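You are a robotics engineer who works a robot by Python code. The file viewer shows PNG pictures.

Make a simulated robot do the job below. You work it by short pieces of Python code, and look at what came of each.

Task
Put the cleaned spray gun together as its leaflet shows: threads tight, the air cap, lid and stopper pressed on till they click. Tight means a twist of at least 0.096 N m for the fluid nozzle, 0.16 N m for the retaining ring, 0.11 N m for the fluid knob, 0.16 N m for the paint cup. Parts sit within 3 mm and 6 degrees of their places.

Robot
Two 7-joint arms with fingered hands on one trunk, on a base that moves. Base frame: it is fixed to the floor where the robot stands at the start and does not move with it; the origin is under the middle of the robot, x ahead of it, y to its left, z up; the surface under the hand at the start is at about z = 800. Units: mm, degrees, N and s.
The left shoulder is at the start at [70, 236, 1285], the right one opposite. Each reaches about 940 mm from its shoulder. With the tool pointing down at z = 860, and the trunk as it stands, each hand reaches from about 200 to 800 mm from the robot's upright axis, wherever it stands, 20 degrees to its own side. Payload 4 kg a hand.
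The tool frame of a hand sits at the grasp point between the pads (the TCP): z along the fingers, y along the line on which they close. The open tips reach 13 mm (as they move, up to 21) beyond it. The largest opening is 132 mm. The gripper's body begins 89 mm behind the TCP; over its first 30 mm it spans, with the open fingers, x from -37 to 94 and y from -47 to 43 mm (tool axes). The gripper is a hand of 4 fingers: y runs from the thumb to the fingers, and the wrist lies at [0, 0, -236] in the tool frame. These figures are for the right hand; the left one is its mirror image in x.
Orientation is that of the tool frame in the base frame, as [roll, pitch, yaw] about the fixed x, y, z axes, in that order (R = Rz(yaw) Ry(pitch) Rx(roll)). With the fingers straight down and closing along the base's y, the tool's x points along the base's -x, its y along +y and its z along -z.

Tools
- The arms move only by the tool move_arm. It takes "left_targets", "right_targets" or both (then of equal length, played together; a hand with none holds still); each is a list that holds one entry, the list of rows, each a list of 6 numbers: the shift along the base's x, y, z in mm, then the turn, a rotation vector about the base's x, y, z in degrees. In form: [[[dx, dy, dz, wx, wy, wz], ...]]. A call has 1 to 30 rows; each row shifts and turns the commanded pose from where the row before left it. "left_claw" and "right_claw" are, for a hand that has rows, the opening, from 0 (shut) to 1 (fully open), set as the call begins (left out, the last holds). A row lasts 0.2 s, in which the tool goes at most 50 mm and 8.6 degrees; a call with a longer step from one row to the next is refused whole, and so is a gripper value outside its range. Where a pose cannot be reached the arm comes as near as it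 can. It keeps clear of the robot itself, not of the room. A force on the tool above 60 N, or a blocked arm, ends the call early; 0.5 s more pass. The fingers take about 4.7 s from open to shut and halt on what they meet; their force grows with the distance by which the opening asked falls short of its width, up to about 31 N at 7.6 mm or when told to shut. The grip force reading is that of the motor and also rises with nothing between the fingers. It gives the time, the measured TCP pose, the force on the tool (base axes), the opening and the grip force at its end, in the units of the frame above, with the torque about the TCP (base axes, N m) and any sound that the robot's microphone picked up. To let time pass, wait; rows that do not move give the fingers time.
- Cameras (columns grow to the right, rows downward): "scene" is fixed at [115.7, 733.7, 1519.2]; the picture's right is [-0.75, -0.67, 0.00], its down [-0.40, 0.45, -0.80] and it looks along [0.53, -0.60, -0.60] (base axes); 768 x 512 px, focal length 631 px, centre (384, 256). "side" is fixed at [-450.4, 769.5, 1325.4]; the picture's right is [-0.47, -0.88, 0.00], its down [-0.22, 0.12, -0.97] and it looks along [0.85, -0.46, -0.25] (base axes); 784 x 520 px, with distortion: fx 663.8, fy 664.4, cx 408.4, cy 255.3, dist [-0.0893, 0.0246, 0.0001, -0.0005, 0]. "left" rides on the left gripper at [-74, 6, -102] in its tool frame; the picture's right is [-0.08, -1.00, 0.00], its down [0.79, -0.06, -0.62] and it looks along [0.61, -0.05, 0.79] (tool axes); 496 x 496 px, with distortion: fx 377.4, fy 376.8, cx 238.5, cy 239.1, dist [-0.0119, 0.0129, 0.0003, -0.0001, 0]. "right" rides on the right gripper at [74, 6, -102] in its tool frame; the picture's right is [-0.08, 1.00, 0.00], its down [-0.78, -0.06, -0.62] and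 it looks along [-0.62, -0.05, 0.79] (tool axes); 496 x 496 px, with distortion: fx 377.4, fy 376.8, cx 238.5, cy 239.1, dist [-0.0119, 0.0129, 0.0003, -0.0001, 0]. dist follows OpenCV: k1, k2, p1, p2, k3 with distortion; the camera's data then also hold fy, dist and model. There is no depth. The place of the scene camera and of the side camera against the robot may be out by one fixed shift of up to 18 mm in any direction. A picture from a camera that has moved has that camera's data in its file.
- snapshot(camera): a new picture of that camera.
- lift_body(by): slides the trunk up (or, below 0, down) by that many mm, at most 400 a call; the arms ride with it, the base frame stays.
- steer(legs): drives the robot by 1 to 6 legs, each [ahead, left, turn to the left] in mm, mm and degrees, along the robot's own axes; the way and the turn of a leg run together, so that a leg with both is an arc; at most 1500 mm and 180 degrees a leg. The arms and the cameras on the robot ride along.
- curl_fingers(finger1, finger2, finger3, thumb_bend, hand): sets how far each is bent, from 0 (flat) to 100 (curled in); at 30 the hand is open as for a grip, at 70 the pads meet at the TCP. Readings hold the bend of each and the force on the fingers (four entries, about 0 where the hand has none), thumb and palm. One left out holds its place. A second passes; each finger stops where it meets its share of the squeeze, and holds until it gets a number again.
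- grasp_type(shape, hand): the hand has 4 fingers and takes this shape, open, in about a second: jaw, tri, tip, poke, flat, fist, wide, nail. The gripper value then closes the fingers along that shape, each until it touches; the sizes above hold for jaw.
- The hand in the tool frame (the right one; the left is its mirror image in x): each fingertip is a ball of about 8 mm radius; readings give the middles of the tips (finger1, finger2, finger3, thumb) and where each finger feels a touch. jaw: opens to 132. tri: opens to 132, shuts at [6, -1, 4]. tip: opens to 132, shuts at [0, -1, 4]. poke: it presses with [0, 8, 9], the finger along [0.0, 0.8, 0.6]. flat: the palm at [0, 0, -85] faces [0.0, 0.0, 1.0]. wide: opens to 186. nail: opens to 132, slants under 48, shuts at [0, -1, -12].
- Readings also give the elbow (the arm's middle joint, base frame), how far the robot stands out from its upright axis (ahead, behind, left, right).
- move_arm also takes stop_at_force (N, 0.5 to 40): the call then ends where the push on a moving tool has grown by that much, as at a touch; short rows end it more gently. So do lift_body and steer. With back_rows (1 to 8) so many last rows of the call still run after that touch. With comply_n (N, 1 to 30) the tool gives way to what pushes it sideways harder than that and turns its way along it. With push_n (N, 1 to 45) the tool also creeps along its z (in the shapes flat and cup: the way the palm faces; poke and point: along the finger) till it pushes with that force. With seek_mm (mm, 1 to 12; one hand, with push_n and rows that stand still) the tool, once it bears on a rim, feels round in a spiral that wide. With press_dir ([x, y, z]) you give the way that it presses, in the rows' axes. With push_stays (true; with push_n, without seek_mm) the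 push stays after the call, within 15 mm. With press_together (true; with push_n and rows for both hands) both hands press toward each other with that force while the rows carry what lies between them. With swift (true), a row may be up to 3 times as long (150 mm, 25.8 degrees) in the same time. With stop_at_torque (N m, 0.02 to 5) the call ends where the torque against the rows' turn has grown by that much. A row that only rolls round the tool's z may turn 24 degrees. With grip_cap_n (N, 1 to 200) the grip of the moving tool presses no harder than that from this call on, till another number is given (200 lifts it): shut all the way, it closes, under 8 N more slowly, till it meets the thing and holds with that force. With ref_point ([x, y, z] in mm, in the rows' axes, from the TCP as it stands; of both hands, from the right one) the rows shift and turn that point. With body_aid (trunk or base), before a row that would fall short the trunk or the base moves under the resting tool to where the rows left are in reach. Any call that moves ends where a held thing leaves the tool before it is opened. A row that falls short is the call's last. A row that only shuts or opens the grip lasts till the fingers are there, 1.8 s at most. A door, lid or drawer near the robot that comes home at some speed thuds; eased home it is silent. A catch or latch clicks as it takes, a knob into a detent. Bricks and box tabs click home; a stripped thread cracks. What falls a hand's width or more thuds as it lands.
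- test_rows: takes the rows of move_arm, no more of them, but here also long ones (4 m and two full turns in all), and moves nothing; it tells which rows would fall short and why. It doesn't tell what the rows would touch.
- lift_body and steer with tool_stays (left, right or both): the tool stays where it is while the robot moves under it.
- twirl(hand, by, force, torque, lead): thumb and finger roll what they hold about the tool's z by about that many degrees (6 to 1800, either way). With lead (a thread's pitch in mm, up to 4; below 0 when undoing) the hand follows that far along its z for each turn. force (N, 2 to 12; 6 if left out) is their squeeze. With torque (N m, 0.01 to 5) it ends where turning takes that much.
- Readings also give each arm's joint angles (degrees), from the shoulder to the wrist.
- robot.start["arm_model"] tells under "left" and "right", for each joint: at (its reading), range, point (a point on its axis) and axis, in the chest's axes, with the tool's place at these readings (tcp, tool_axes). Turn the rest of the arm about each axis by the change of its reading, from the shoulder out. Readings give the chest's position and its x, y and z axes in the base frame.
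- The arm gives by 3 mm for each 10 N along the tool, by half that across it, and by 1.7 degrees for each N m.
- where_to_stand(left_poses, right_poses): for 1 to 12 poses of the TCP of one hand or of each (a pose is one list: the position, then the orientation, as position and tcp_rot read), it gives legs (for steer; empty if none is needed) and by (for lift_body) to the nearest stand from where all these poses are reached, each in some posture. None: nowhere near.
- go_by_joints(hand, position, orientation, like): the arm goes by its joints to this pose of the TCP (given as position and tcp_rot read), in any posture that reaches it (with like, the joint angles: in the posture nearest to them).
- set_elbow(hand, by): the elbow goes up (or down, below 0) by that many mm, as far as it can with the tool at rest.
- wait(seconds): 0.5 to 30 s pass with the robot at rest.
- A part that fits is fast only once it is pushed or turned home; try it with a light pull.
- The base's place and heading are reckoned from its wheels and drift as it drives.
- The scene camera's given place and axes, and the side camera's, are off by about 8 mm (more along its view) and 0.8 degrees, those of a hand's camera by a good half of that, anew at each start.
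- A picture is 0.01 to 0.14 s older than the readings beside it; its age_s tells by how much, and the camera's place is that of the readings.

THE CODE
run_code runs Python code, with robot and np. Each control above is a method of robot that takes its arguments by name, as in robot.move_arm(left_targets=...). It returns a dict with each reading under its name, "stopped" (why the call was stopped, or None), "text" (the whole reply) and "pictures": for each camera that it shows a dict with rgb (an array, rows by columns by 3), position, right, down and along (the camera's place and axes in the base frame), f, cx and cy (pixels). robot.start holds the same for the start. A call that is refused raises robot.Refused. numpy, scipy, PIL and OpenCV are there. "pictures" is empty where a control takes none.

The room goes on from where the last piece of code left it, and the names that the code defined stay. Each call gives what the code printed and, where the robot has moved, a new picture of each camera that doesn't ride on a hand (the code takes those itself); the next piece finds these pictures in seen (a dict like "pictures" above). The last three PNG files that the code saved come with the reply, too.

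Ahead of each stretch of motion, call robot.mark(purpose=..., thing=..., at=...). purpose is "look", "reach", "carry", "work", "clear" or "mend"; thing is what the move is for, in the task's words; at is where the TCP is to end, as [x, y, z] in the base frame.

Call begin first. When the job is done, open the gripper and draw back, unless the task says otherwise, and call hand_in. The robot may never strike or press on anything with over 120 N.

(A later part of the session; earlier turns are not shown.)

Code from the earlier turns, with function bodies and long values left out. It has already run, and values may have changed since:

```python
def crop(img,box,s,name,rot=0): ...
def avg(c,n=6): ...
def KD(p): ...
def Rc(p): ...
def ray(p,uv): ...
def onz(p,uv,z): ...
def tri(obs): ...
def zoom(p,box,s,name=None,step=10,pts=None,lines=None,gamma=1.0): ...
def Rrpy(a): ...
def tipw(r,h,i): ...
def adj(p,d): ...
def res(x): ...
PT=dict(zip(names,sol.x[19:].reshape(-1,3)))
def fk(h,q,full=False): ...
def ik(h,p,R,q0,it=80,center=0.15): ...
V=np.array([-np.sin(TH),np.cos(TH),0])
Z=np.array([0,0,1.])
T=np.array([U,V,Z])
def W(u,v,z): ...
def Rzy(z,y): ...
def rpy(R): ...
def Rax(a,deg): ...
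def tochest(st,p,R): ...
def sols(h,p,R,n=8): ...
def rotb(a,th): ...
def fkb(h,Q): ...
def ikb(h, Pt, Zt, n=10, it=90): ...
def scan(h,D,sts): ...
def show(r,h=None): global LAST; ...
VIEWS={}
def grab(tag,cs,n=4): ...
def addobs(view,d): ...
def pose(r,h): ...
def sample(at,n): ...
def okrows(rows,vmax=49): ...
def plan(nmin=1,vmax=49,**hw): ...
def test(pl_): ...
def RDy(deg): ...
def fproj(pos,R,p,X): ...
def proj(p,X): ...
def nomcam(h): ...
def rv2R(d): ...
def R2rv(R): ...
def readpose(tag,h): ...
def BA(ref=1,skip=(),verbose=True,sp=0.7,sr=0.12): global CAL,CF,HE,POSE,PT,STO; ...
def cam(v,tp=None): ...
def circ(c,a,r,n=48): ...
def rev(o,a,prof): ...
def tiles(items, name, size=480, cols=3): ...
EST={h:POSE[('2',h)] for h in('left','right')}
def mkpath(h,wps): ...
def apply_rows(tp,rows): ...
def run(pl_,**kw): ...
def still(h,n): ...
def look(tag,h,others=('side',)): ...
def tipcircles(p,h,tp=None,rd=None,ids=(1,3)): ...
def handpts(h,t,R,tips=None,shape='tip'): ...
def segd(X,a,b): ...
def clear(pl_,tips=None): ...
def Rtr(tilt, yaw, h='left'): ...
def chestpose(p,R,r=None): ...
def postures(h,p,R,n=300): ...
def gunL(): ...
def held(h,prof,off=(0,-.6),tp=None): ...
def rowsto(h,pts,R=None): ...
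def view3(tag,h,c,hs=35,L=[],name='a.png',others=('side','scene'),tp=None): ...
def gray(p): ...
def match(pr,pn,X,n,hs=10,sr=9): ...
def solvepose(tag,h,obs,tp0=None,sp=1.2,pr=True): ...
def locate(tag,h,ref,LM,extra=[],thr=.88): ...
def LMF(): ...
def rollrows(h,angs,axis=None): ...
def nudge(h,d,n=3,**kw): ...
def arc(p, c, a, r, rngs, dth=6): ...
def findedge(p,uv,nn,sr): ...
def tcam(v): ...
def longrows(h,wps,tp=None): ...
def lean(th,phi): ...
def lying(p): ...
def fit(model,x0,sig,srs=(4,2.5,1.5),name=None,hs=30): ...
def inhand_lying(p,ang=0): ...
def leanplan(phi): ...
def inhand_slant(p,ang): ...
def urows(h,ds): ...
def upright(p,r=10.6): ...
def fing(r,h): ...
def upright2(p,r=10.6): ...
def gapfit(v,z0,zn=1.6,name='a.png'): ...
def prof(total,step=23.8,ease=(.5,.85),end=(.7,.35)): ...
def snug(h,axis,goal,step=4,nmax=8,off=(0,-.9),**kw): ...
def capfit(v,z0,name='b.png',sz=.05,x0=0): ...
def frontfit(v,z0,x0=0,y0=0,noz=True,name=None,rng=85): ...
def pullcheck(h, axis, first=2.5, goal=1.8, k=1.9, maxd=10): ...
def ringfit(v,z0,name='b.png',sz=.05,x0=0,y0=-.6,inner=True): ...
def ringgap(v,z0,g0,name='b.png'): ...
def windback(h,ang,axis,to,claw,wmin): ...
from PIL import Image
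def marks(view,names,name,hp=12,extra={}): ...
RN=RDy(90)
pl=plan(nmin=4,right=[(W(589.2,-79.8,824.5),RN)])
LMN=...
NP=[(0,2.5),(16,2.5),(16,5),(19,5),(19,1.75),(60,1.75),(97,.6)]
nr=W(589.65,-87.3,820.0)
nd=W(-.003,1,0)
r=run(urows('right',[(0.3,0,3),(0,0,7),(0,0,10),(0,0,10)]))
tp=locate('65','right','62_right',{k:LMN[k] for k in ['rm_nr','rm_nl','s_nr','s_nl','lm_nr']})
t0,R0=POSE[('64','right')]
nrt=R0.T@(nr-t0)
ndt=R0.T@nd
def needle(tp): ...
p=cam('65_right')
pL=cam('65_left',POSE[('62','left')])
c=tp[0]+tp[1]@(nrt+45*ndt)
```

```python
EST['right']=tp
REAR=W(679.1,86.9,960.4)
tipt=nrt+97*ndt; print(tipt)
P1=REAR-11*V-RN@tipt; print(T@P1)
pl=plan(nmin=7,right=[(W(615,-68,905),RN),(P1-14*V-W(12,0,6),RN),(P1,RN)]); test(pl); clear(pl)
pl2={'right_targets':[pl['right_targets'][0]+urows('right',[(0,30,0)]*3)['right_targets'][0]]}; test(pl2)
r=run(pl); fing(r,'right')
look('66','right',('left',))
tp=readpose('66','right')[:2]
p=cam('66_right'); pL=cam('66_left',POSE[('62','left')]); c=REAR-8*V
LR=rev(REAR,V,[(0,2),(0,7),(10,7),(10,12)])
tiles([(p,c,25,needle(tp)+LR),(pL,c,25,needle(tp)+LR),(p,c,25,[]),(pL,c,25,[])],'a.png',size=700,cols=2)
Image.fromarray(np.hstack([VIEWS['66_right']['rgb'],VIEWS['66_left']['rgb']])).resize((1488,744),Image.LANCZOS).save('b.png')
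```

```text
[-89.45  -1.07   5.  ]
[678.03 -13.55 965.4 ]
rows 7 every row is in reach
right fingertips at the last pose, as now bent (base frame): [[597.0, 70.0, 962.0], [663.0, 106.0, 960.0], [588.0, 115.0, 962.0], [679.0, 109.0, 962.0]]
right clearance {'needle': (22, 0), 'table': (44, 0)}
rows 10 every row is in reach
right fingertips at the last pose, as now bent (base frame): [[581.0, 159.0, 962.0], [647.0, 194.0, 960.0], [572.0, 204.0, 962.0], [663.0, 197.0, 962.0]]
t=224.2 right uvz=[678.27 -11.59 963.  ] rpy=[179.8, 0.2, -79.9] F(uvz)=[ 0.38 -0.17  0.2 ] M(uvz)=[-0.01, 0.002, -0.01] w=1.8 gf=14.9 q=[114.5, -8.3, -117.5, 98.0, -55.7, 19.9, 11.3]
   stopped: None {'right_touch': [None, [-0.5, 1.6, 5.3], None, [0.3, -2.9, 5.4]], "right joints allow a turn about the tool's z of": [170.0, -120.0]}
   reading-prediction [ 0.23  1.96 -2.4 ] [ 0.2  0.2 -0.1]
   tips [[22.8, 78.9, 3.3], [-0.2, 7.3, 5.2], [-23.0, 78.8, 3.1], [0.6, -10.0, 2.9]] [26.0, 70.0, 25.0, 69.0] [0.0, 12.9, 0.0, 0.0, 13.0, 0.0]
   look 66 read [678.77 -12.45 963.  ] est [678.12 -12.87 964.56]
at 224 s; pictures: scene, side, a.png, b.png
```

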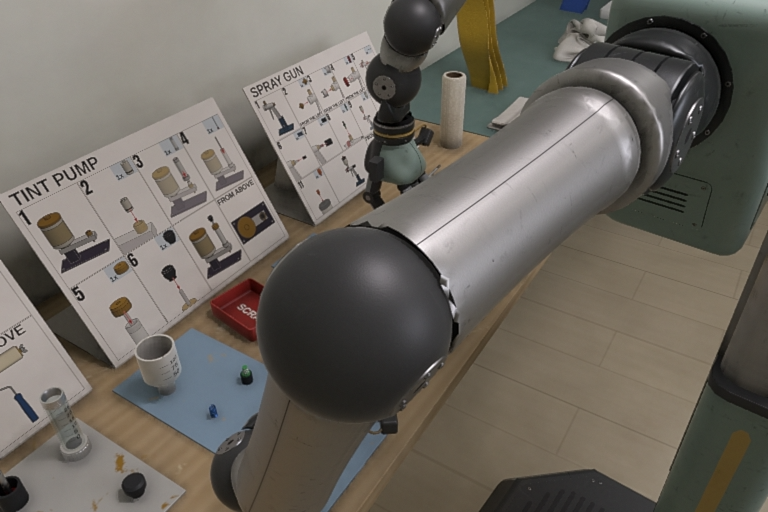

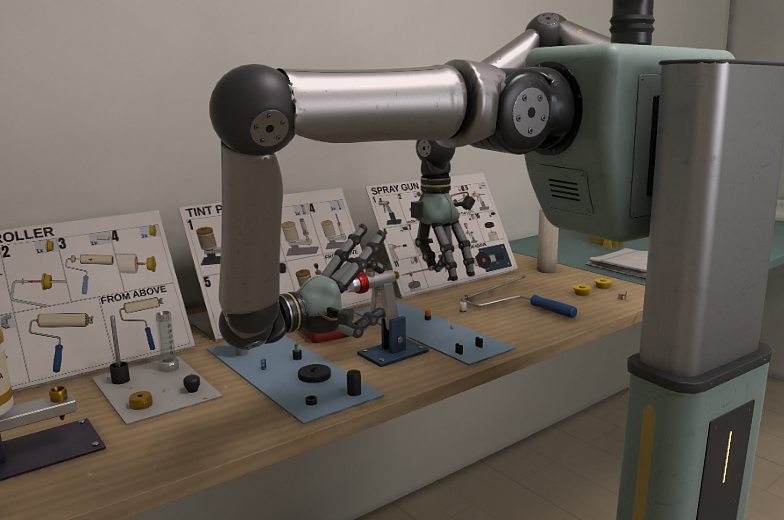

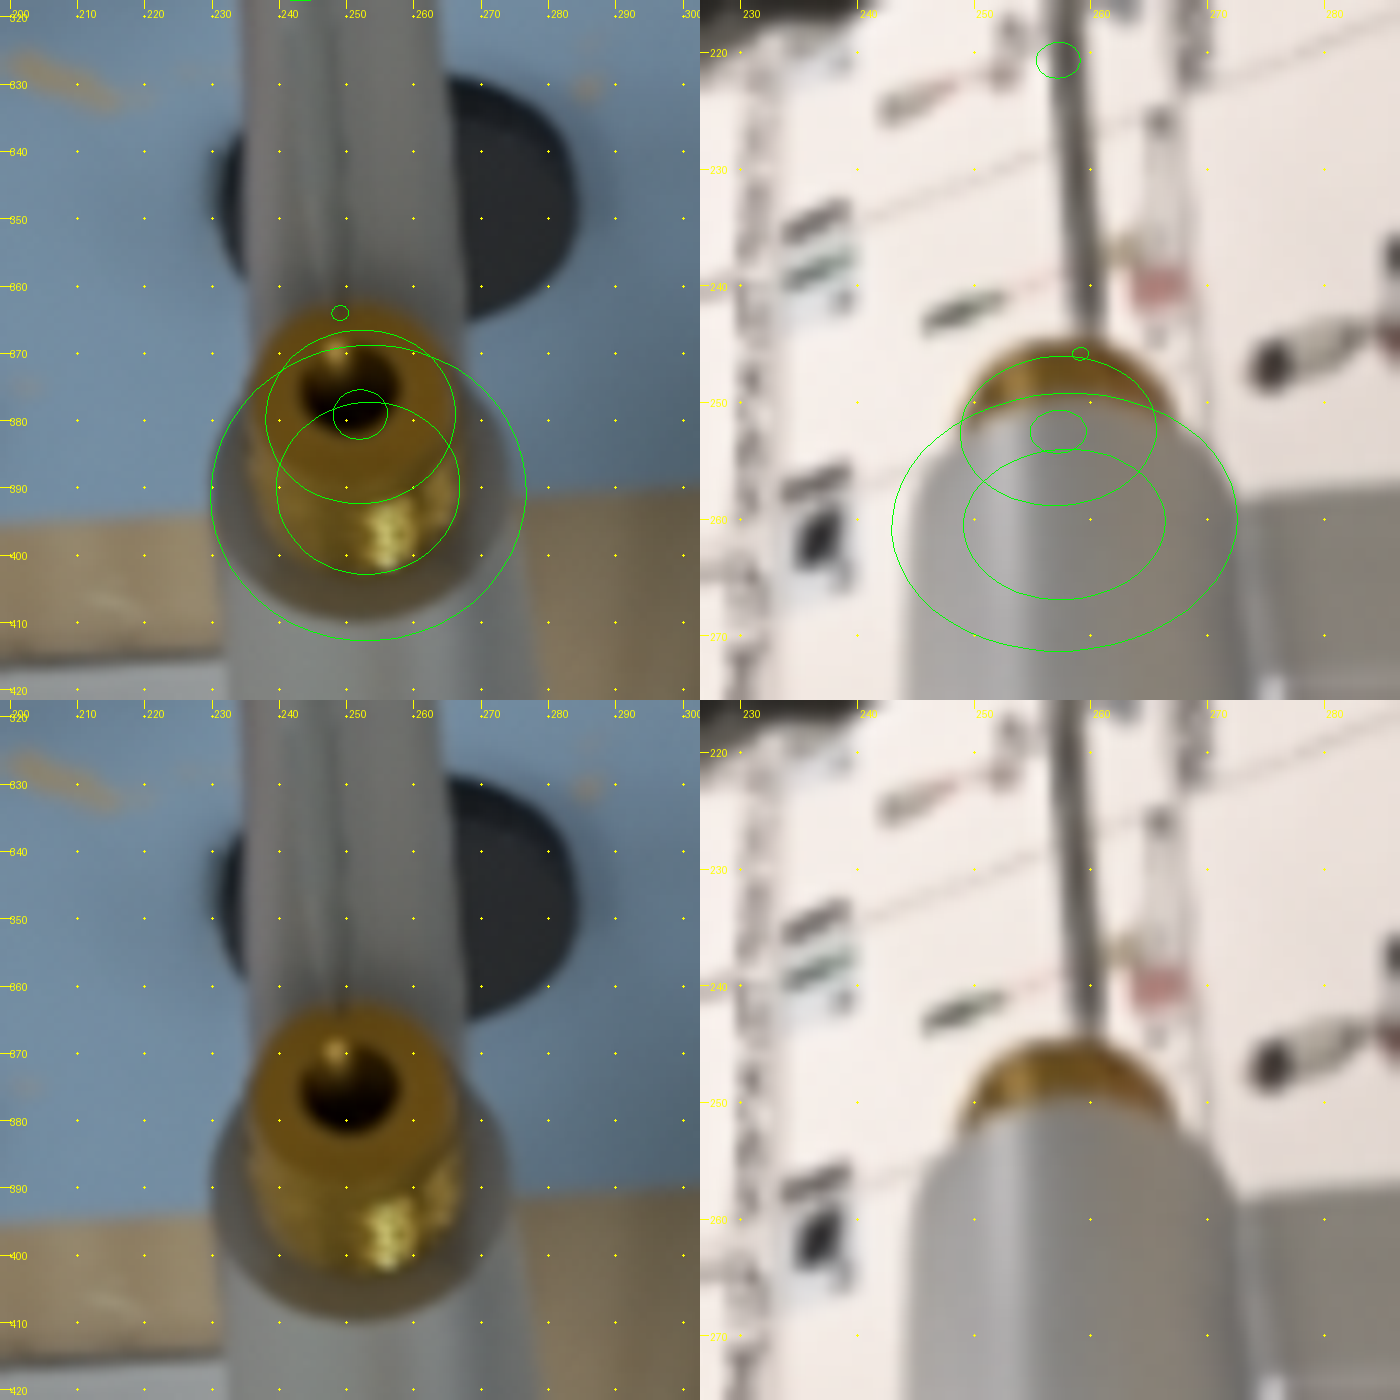

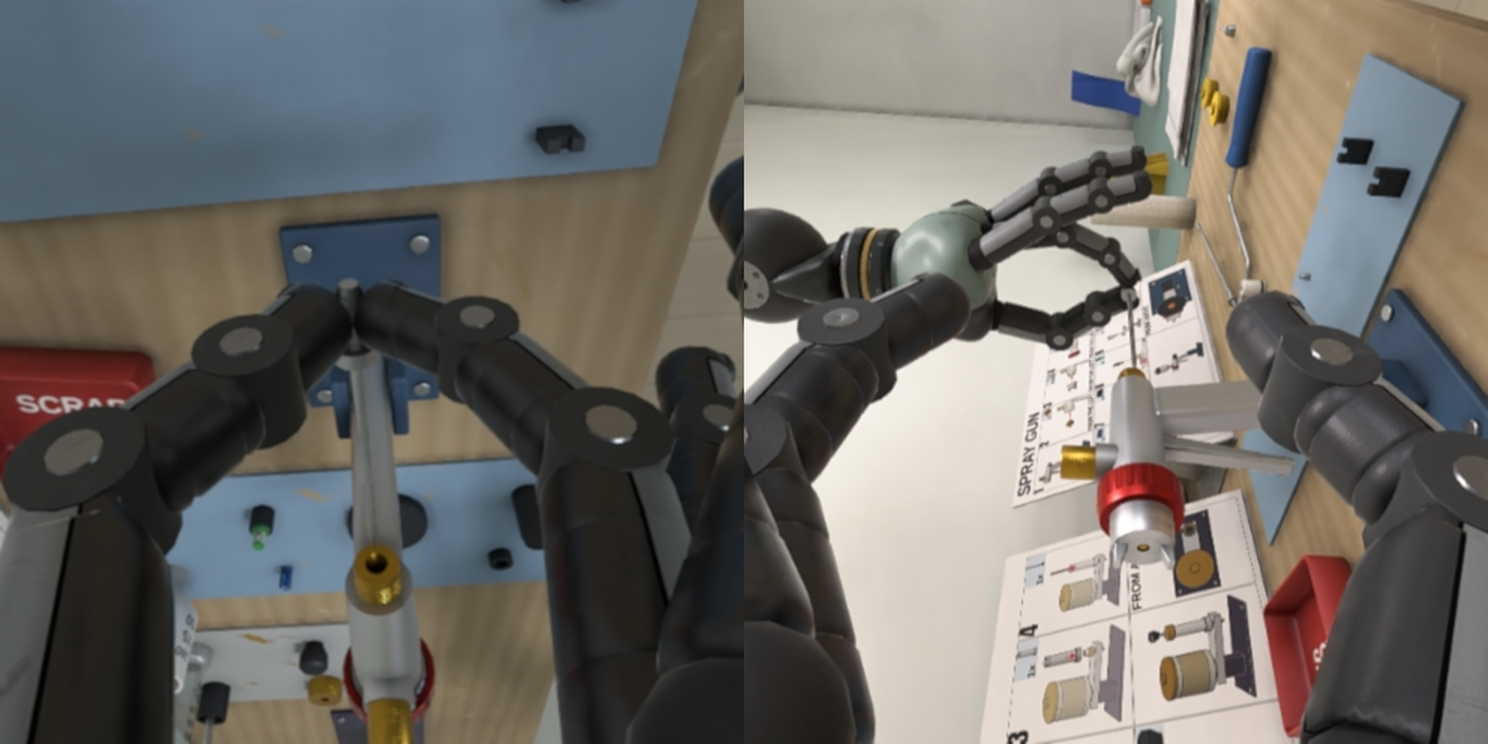

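```python
marks('66_right',['rm_nl','s_nr','s_fr','s_nl','s_fl','filter','spring'],'a.png',extra={'rear':REAR-1.5*V})
p=cam('66_right'); pL=cam('66_left',POSE[('62','left')])
def m(x):
    o=W(*x[:3])
    return [(p,o,V,x[3],[(0,354)]),(p,o,V,x[4],[(60,300)]),(p,o+x[5]*V,V,x[6],[(-110,110)]),(pL,o,V,x[4],[(-85,-20),(20,85)]),(pL,o+x[5]*V,V,x[6],[(-85,85)])]
x=fit(m,[679.8,85.5,959.5,3.6,7.7,12,11.5],[3,3,3,1,1,3,1],srs=(3,2,1.5),name='b.png',hs=20)
zoom(pL,(235,170,285,260),14,'c.png',step=5,lines=[proj(pL,l) for l in needle(tp)])
```

```text
rm_nl [437.5 110.8]
s_nr [279.5 163.4]
s_fr [201.7 169.8]
s_nl [281.2 260. ]
s_fl [216.7 264.6]
filter [171.8 364.5]
spring [189.5 392. ]
rear [251.9 377.4]
fit [679.72  84.5  959.74   3.56   7.28  11.77  11.51] sd [0.07 0.28 0.14 0.07 0.12 0.3  0.1 ] rms 0.23 [56, 36, 36, 22, 26]
at 224 s; pictures: a.png, b.png, c.png
```

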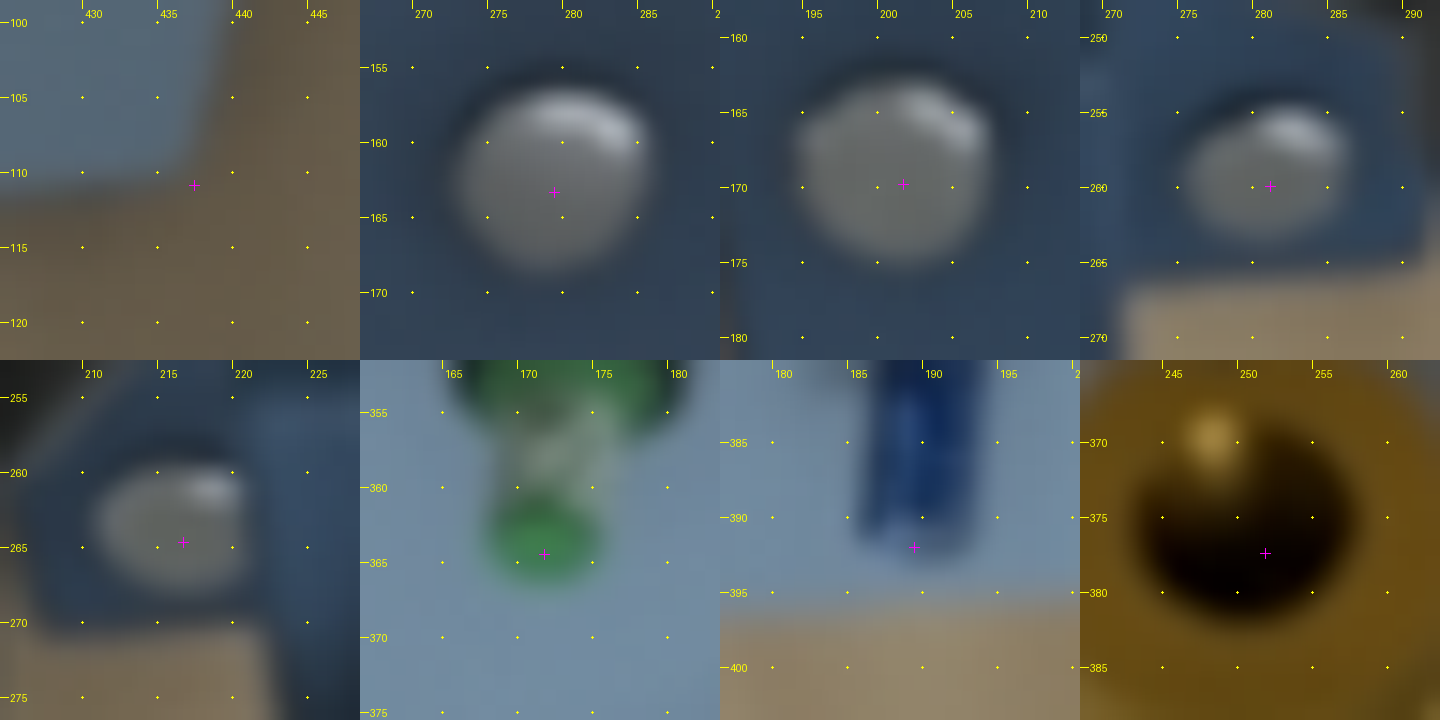

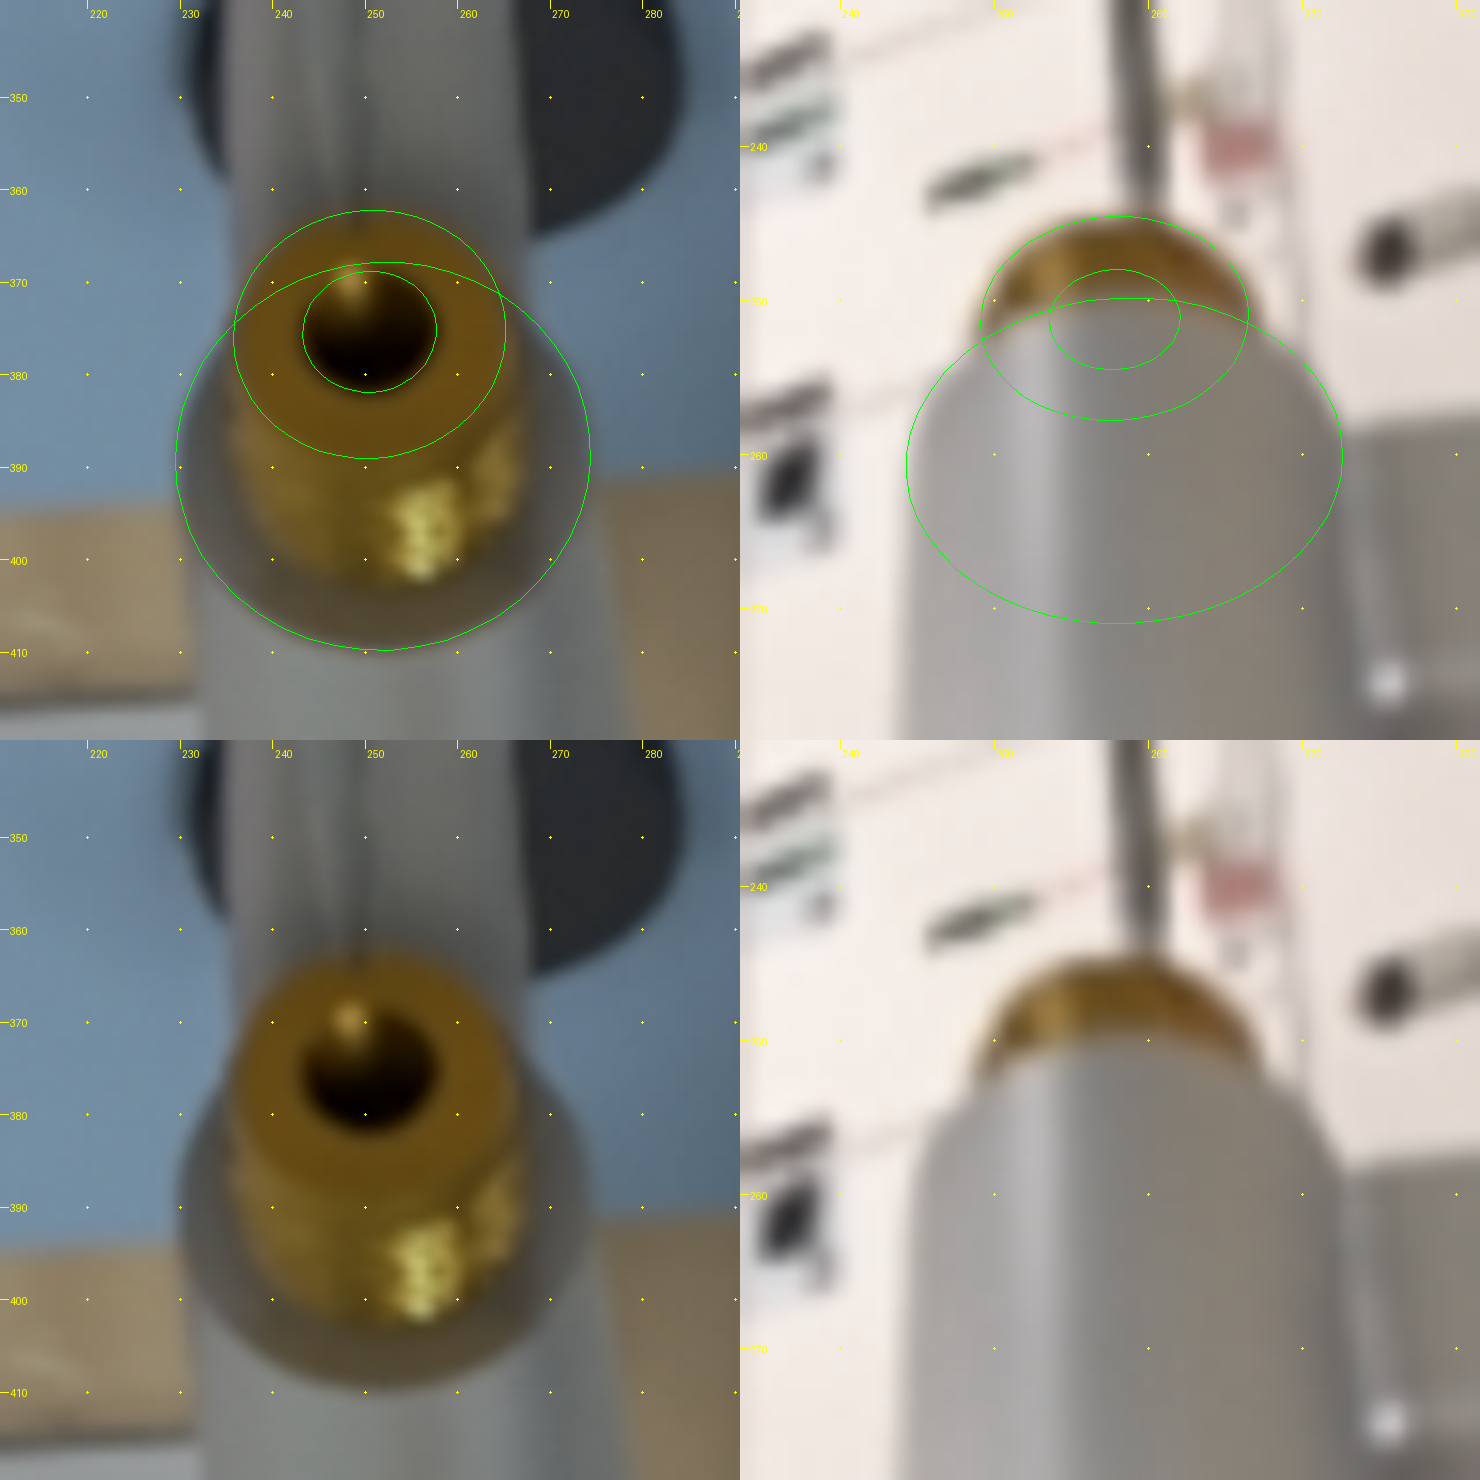

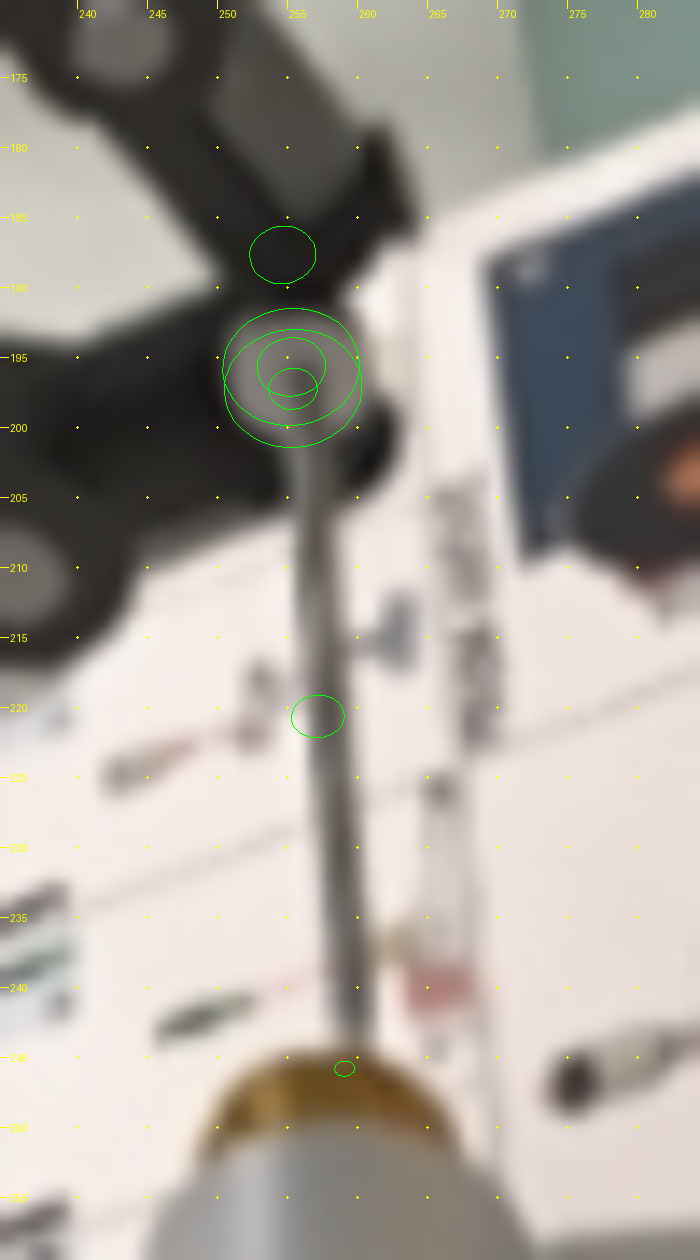

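```python
addobs('66_right',dict(rm_nl=(437.2,110.0),s_nr=(279.2,162.6),s_fr=(201.1,169.1),s_nl=(280.8,259.3),s_fl=(216.2,263.4),filter=(171.7,363.5),rear=(250.45,375.4)))
addobs('62_left',dict(rear=(257.85,251.2)))
BA(verbose=False); REAR=PT['rear']; print(T@REAR,T@POSE[('66','right')][0],T@PT['front'])
EST['right']=POSE[('66','right')]
robot.mark(purpose='work',thing='needle',at=list(map(float,EST['right'][0]+W(-.7,85.5,2.1))))
r=run(urows('right',[(-.6,0,1.7),(-.15,.6,.4),(0,1.5,0),(0,2,0),(0,2.5,0),(0,3,0),(0,4,0),(0,4,0),(0,3,0)]),stop_at_force=3)
look('67','right',('left',))
tp=readpose('67','right')[:2]
p=cam('67_right'); pL=cam('67_left',POSE[('62','left')]); c=REAR-15*V
LR=rev(REAR,V,[(0,3.56),(0,7.3),(11.8,11.5)])+[np.array([REAR-90*V,REAR])]
tiles([(p,c,35,LR),(pL,c,35,LR)],'a.png',size=740,cols=2)
```

```text
[679.42  85.   959.88] [678.51 -12.26 963.13] [679.09 172.57 960.36]
t=226.5 right uvz=[679.17   7.55 966.9 ] rpy=[179.8, 0.3, -79.8] F(uvz)=[-0.34  0.37  0.  ] M(uvz)=[-0.021, -0.006, 0.0] w=1.8 gf=14.8 q=[114.4, -11.0, -116.4, 95.1, -56.4, 21.1, 11.6]
   stopped: None {'right_touch': [None, [0.1, 2.0, 5.5], None, [-0.3, -3.1, 5.3]], "right joints allow a turn about the tool's z of": [170.0, -100.0]}
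   reading-prediction [ 1.41 -0.8   1.67] [0.06 0.02 0.05]
   look 67 read [678.68   7.21 967.39] est [677.9    8.26 965.4 ]
at 226 s; pictures: scene, side, a.png
```

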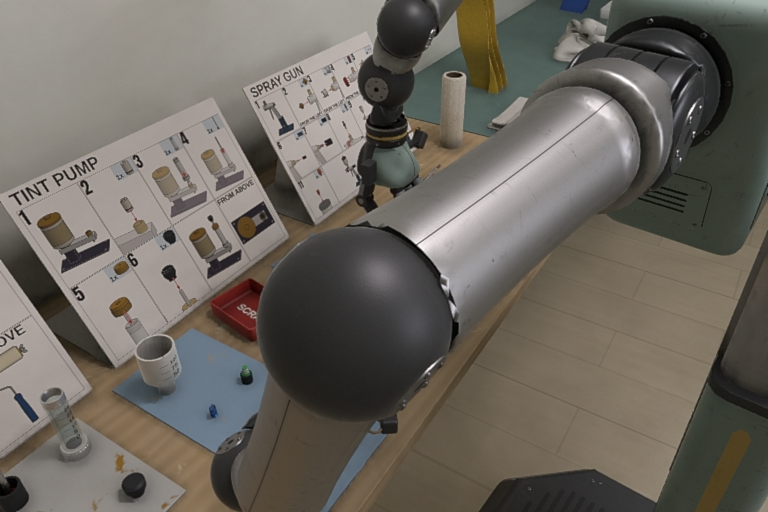

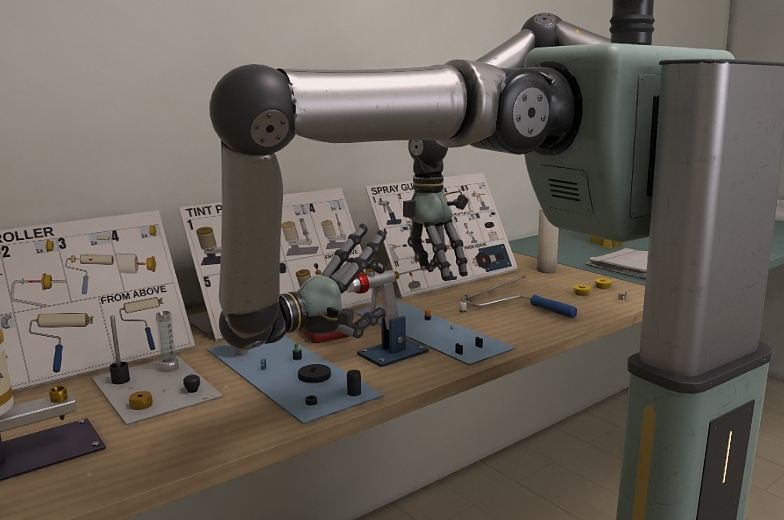

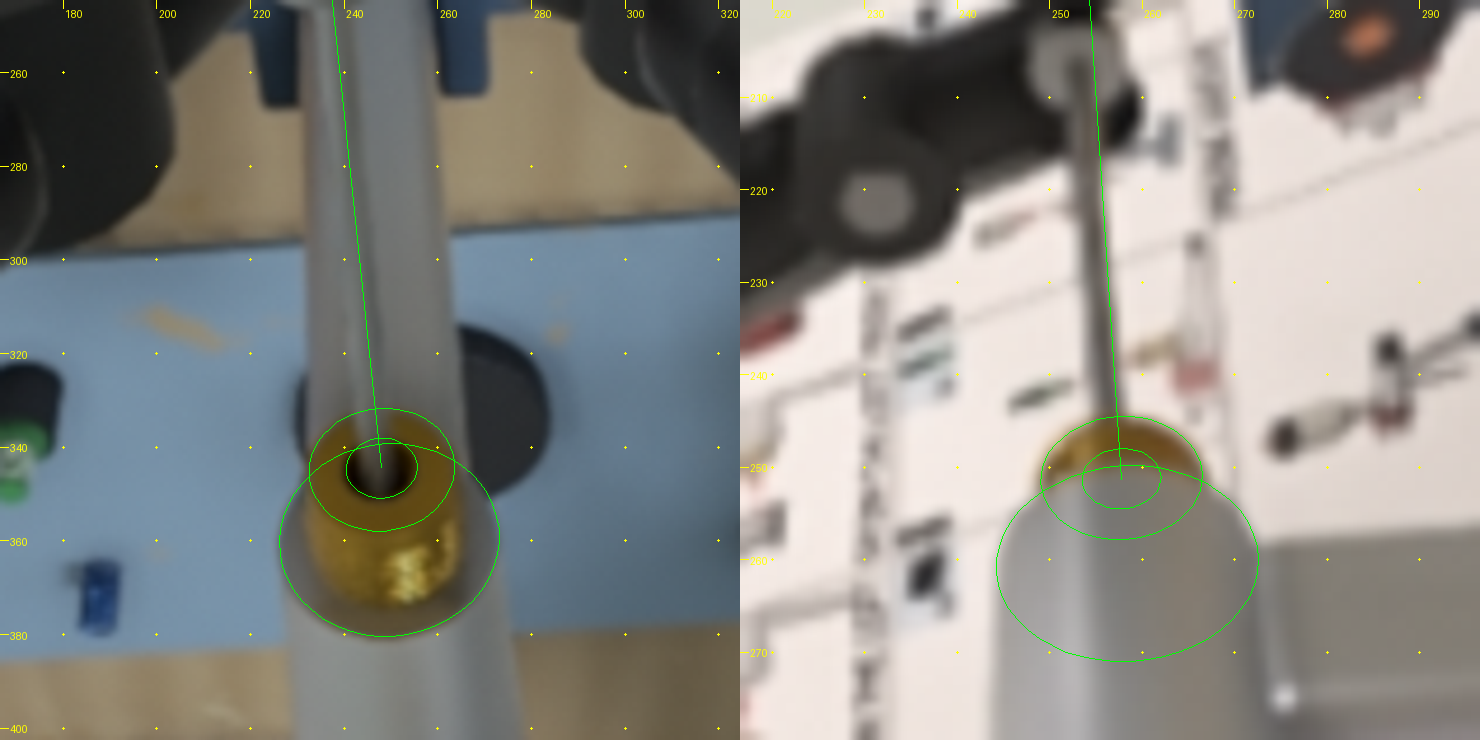

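```python
ds=[(-.1,4,-.6),(-.1,5,-.6),(-.1,5,-.5)]+[(0,5,0)]*8+[(0,3.5,0),(0,2.5,0),(0,1.5,0)]+[(0,.9,0)]*11
print(sum(d[1] for d in ds))
r=run(urows('right',ds),stop_at_force=3)
look('68','right',('left',))
tp=readpose('68','right')[:2]
p=cam('68_right'); pL=cam('68_left',POSE[('62','left')]); c=REAR-8*V
tiles([(p,c,25,LR+needle(tp)[:5]),(pL,c,25,LR+needle(tp)[:5]),(p,c,25,[]),(pL,c,25,[])],'a.png',size=700,cols=2)
```

```text
71.4
t=230.8 right uvz=[677.48  71.56 966.5 ] rpy=[179.9, 0.3, -79.7] F(uvz)=[ 3.41  0.3  -0.9 ] M(uvz)=[0.051, 0.001, 0.01] w=1.4 gf=14.7 q=[113.0, -20.7, -115.3, 83.5, -58.1, 24.8, 11.4]
   stopped: stopped in row 19 (right hand): the force on the tool changed by as much as was asked; the commanded pose now lies on the row's line, as far along as the tool got {'right_touch': [None, [-0.2, 1.7, 4.3], None, [0.5, -2.9, 5.3]], "right joints allow a turn about the tool's z of": [170.0, -10.0], 'stopped in row 19 (right hand)': "the force on the tool changed by as much as was asked; the commanded pose now lies on the row's line, as far along as the tool got"}
   reading-prediction [-0.12 -8.11  2.8 ] [ 0.03 -0.09  0.12]
   look 68 read [677.67  71.02 966.6 ] est [677.48  71.56 966.5 ]
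at 231 s; pictures: scene, side, a.png
```

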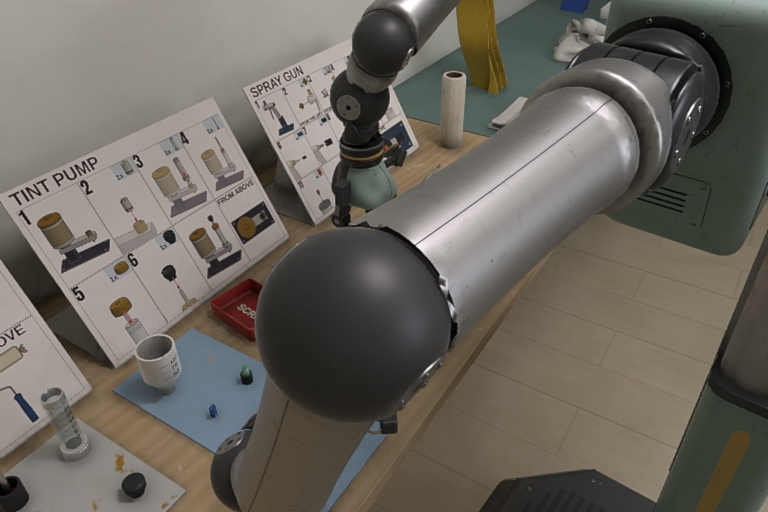

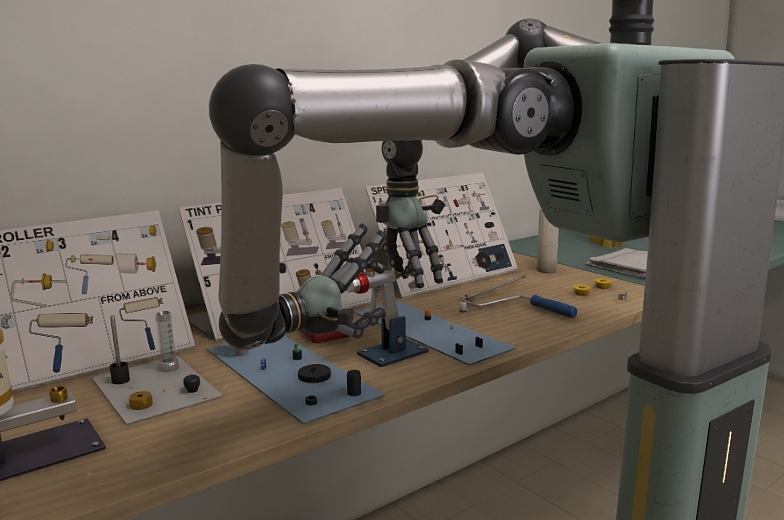

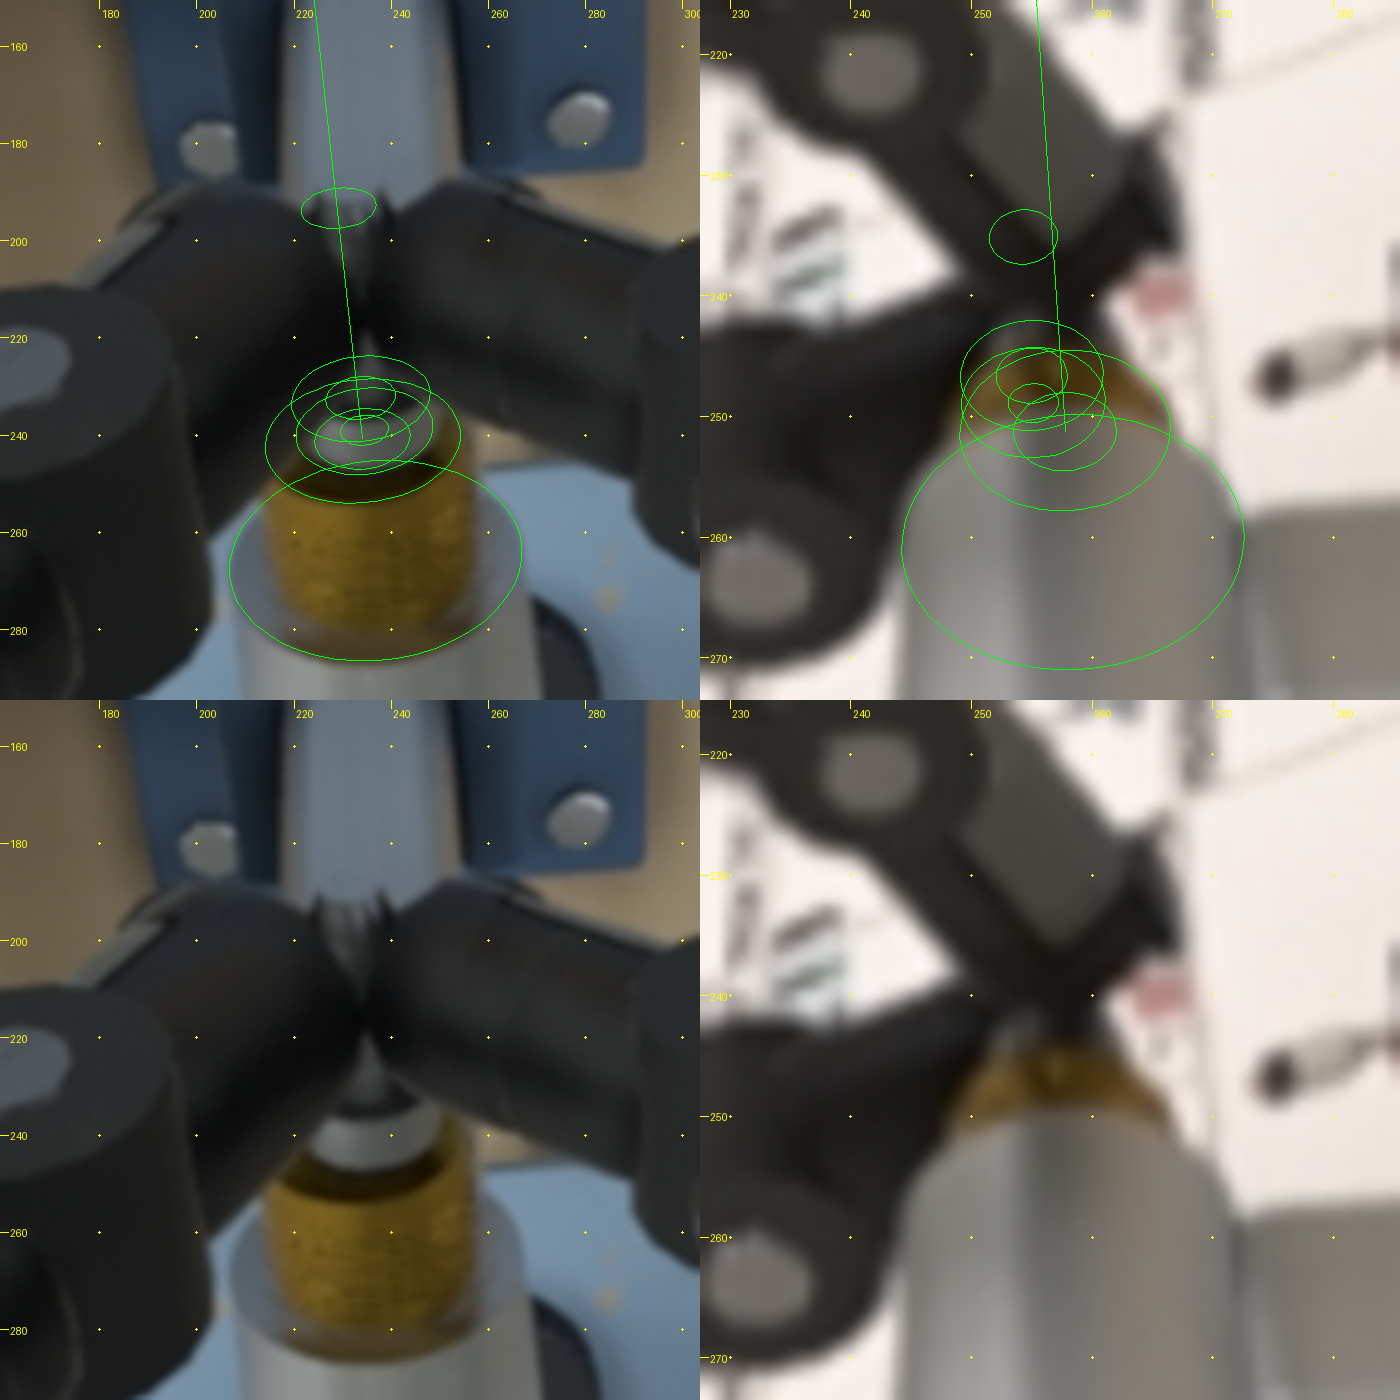

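```python
rows=urows('right',[(.7,.5,-.8)]+[(0,0,0)]*6)
r=run(rows,push_n=3,press_dir=list(map(float,V)))
print(T@np.array(r['right_mean force']))
look('69','right',('left',))
tp=readpose('69','right')[:2]
p=cam('69_right'); pL=cam('69_left',POSE[('62','left')]); c=REAR-8*V
tiles([(p,c,25,LR+needle(tp)[:5]),(pL,c,25,LR+needle(tp)[:5]),(p,c,25,[]),(pL,c,25,[])],'a.png',size=700,cols=2)
```

```text
t=232.3 right uvz=[676.9   72.27 965.5 ] rpy=[179.8, 0.1, -79.8] F(uvz)=[ 0.86 -3.1  -0.3 ] M(uvz)=[-0.021, -0.006, -0.02] w=1.4 gf=14.5 q=[112.9, -21.4, -115.4, 82.6, -58.2, 25.2, 11.3]
   stopped: None {'left_mean force': [-0.04, -0.2, -0.01], 'right_mean force': [1.72, -1.8, 0.44], 'right_touch': [None, [-0.8, 2.4, 4.6], None, [0.2, -2.8, 5.1]], "right joints allow a turn about the tool's z of": [170.0, 0.0]}
   reading-prediction [-1.28  0.21 -0.2 ] [-0.2  0.1 -0.1]
[ 1.37 -2.08  0.44]
   look 69 read [677.64  72.52 965.02] est [676.9   72.27 965.5 ]
at 232 s; pictures: scene, side, a.png
```

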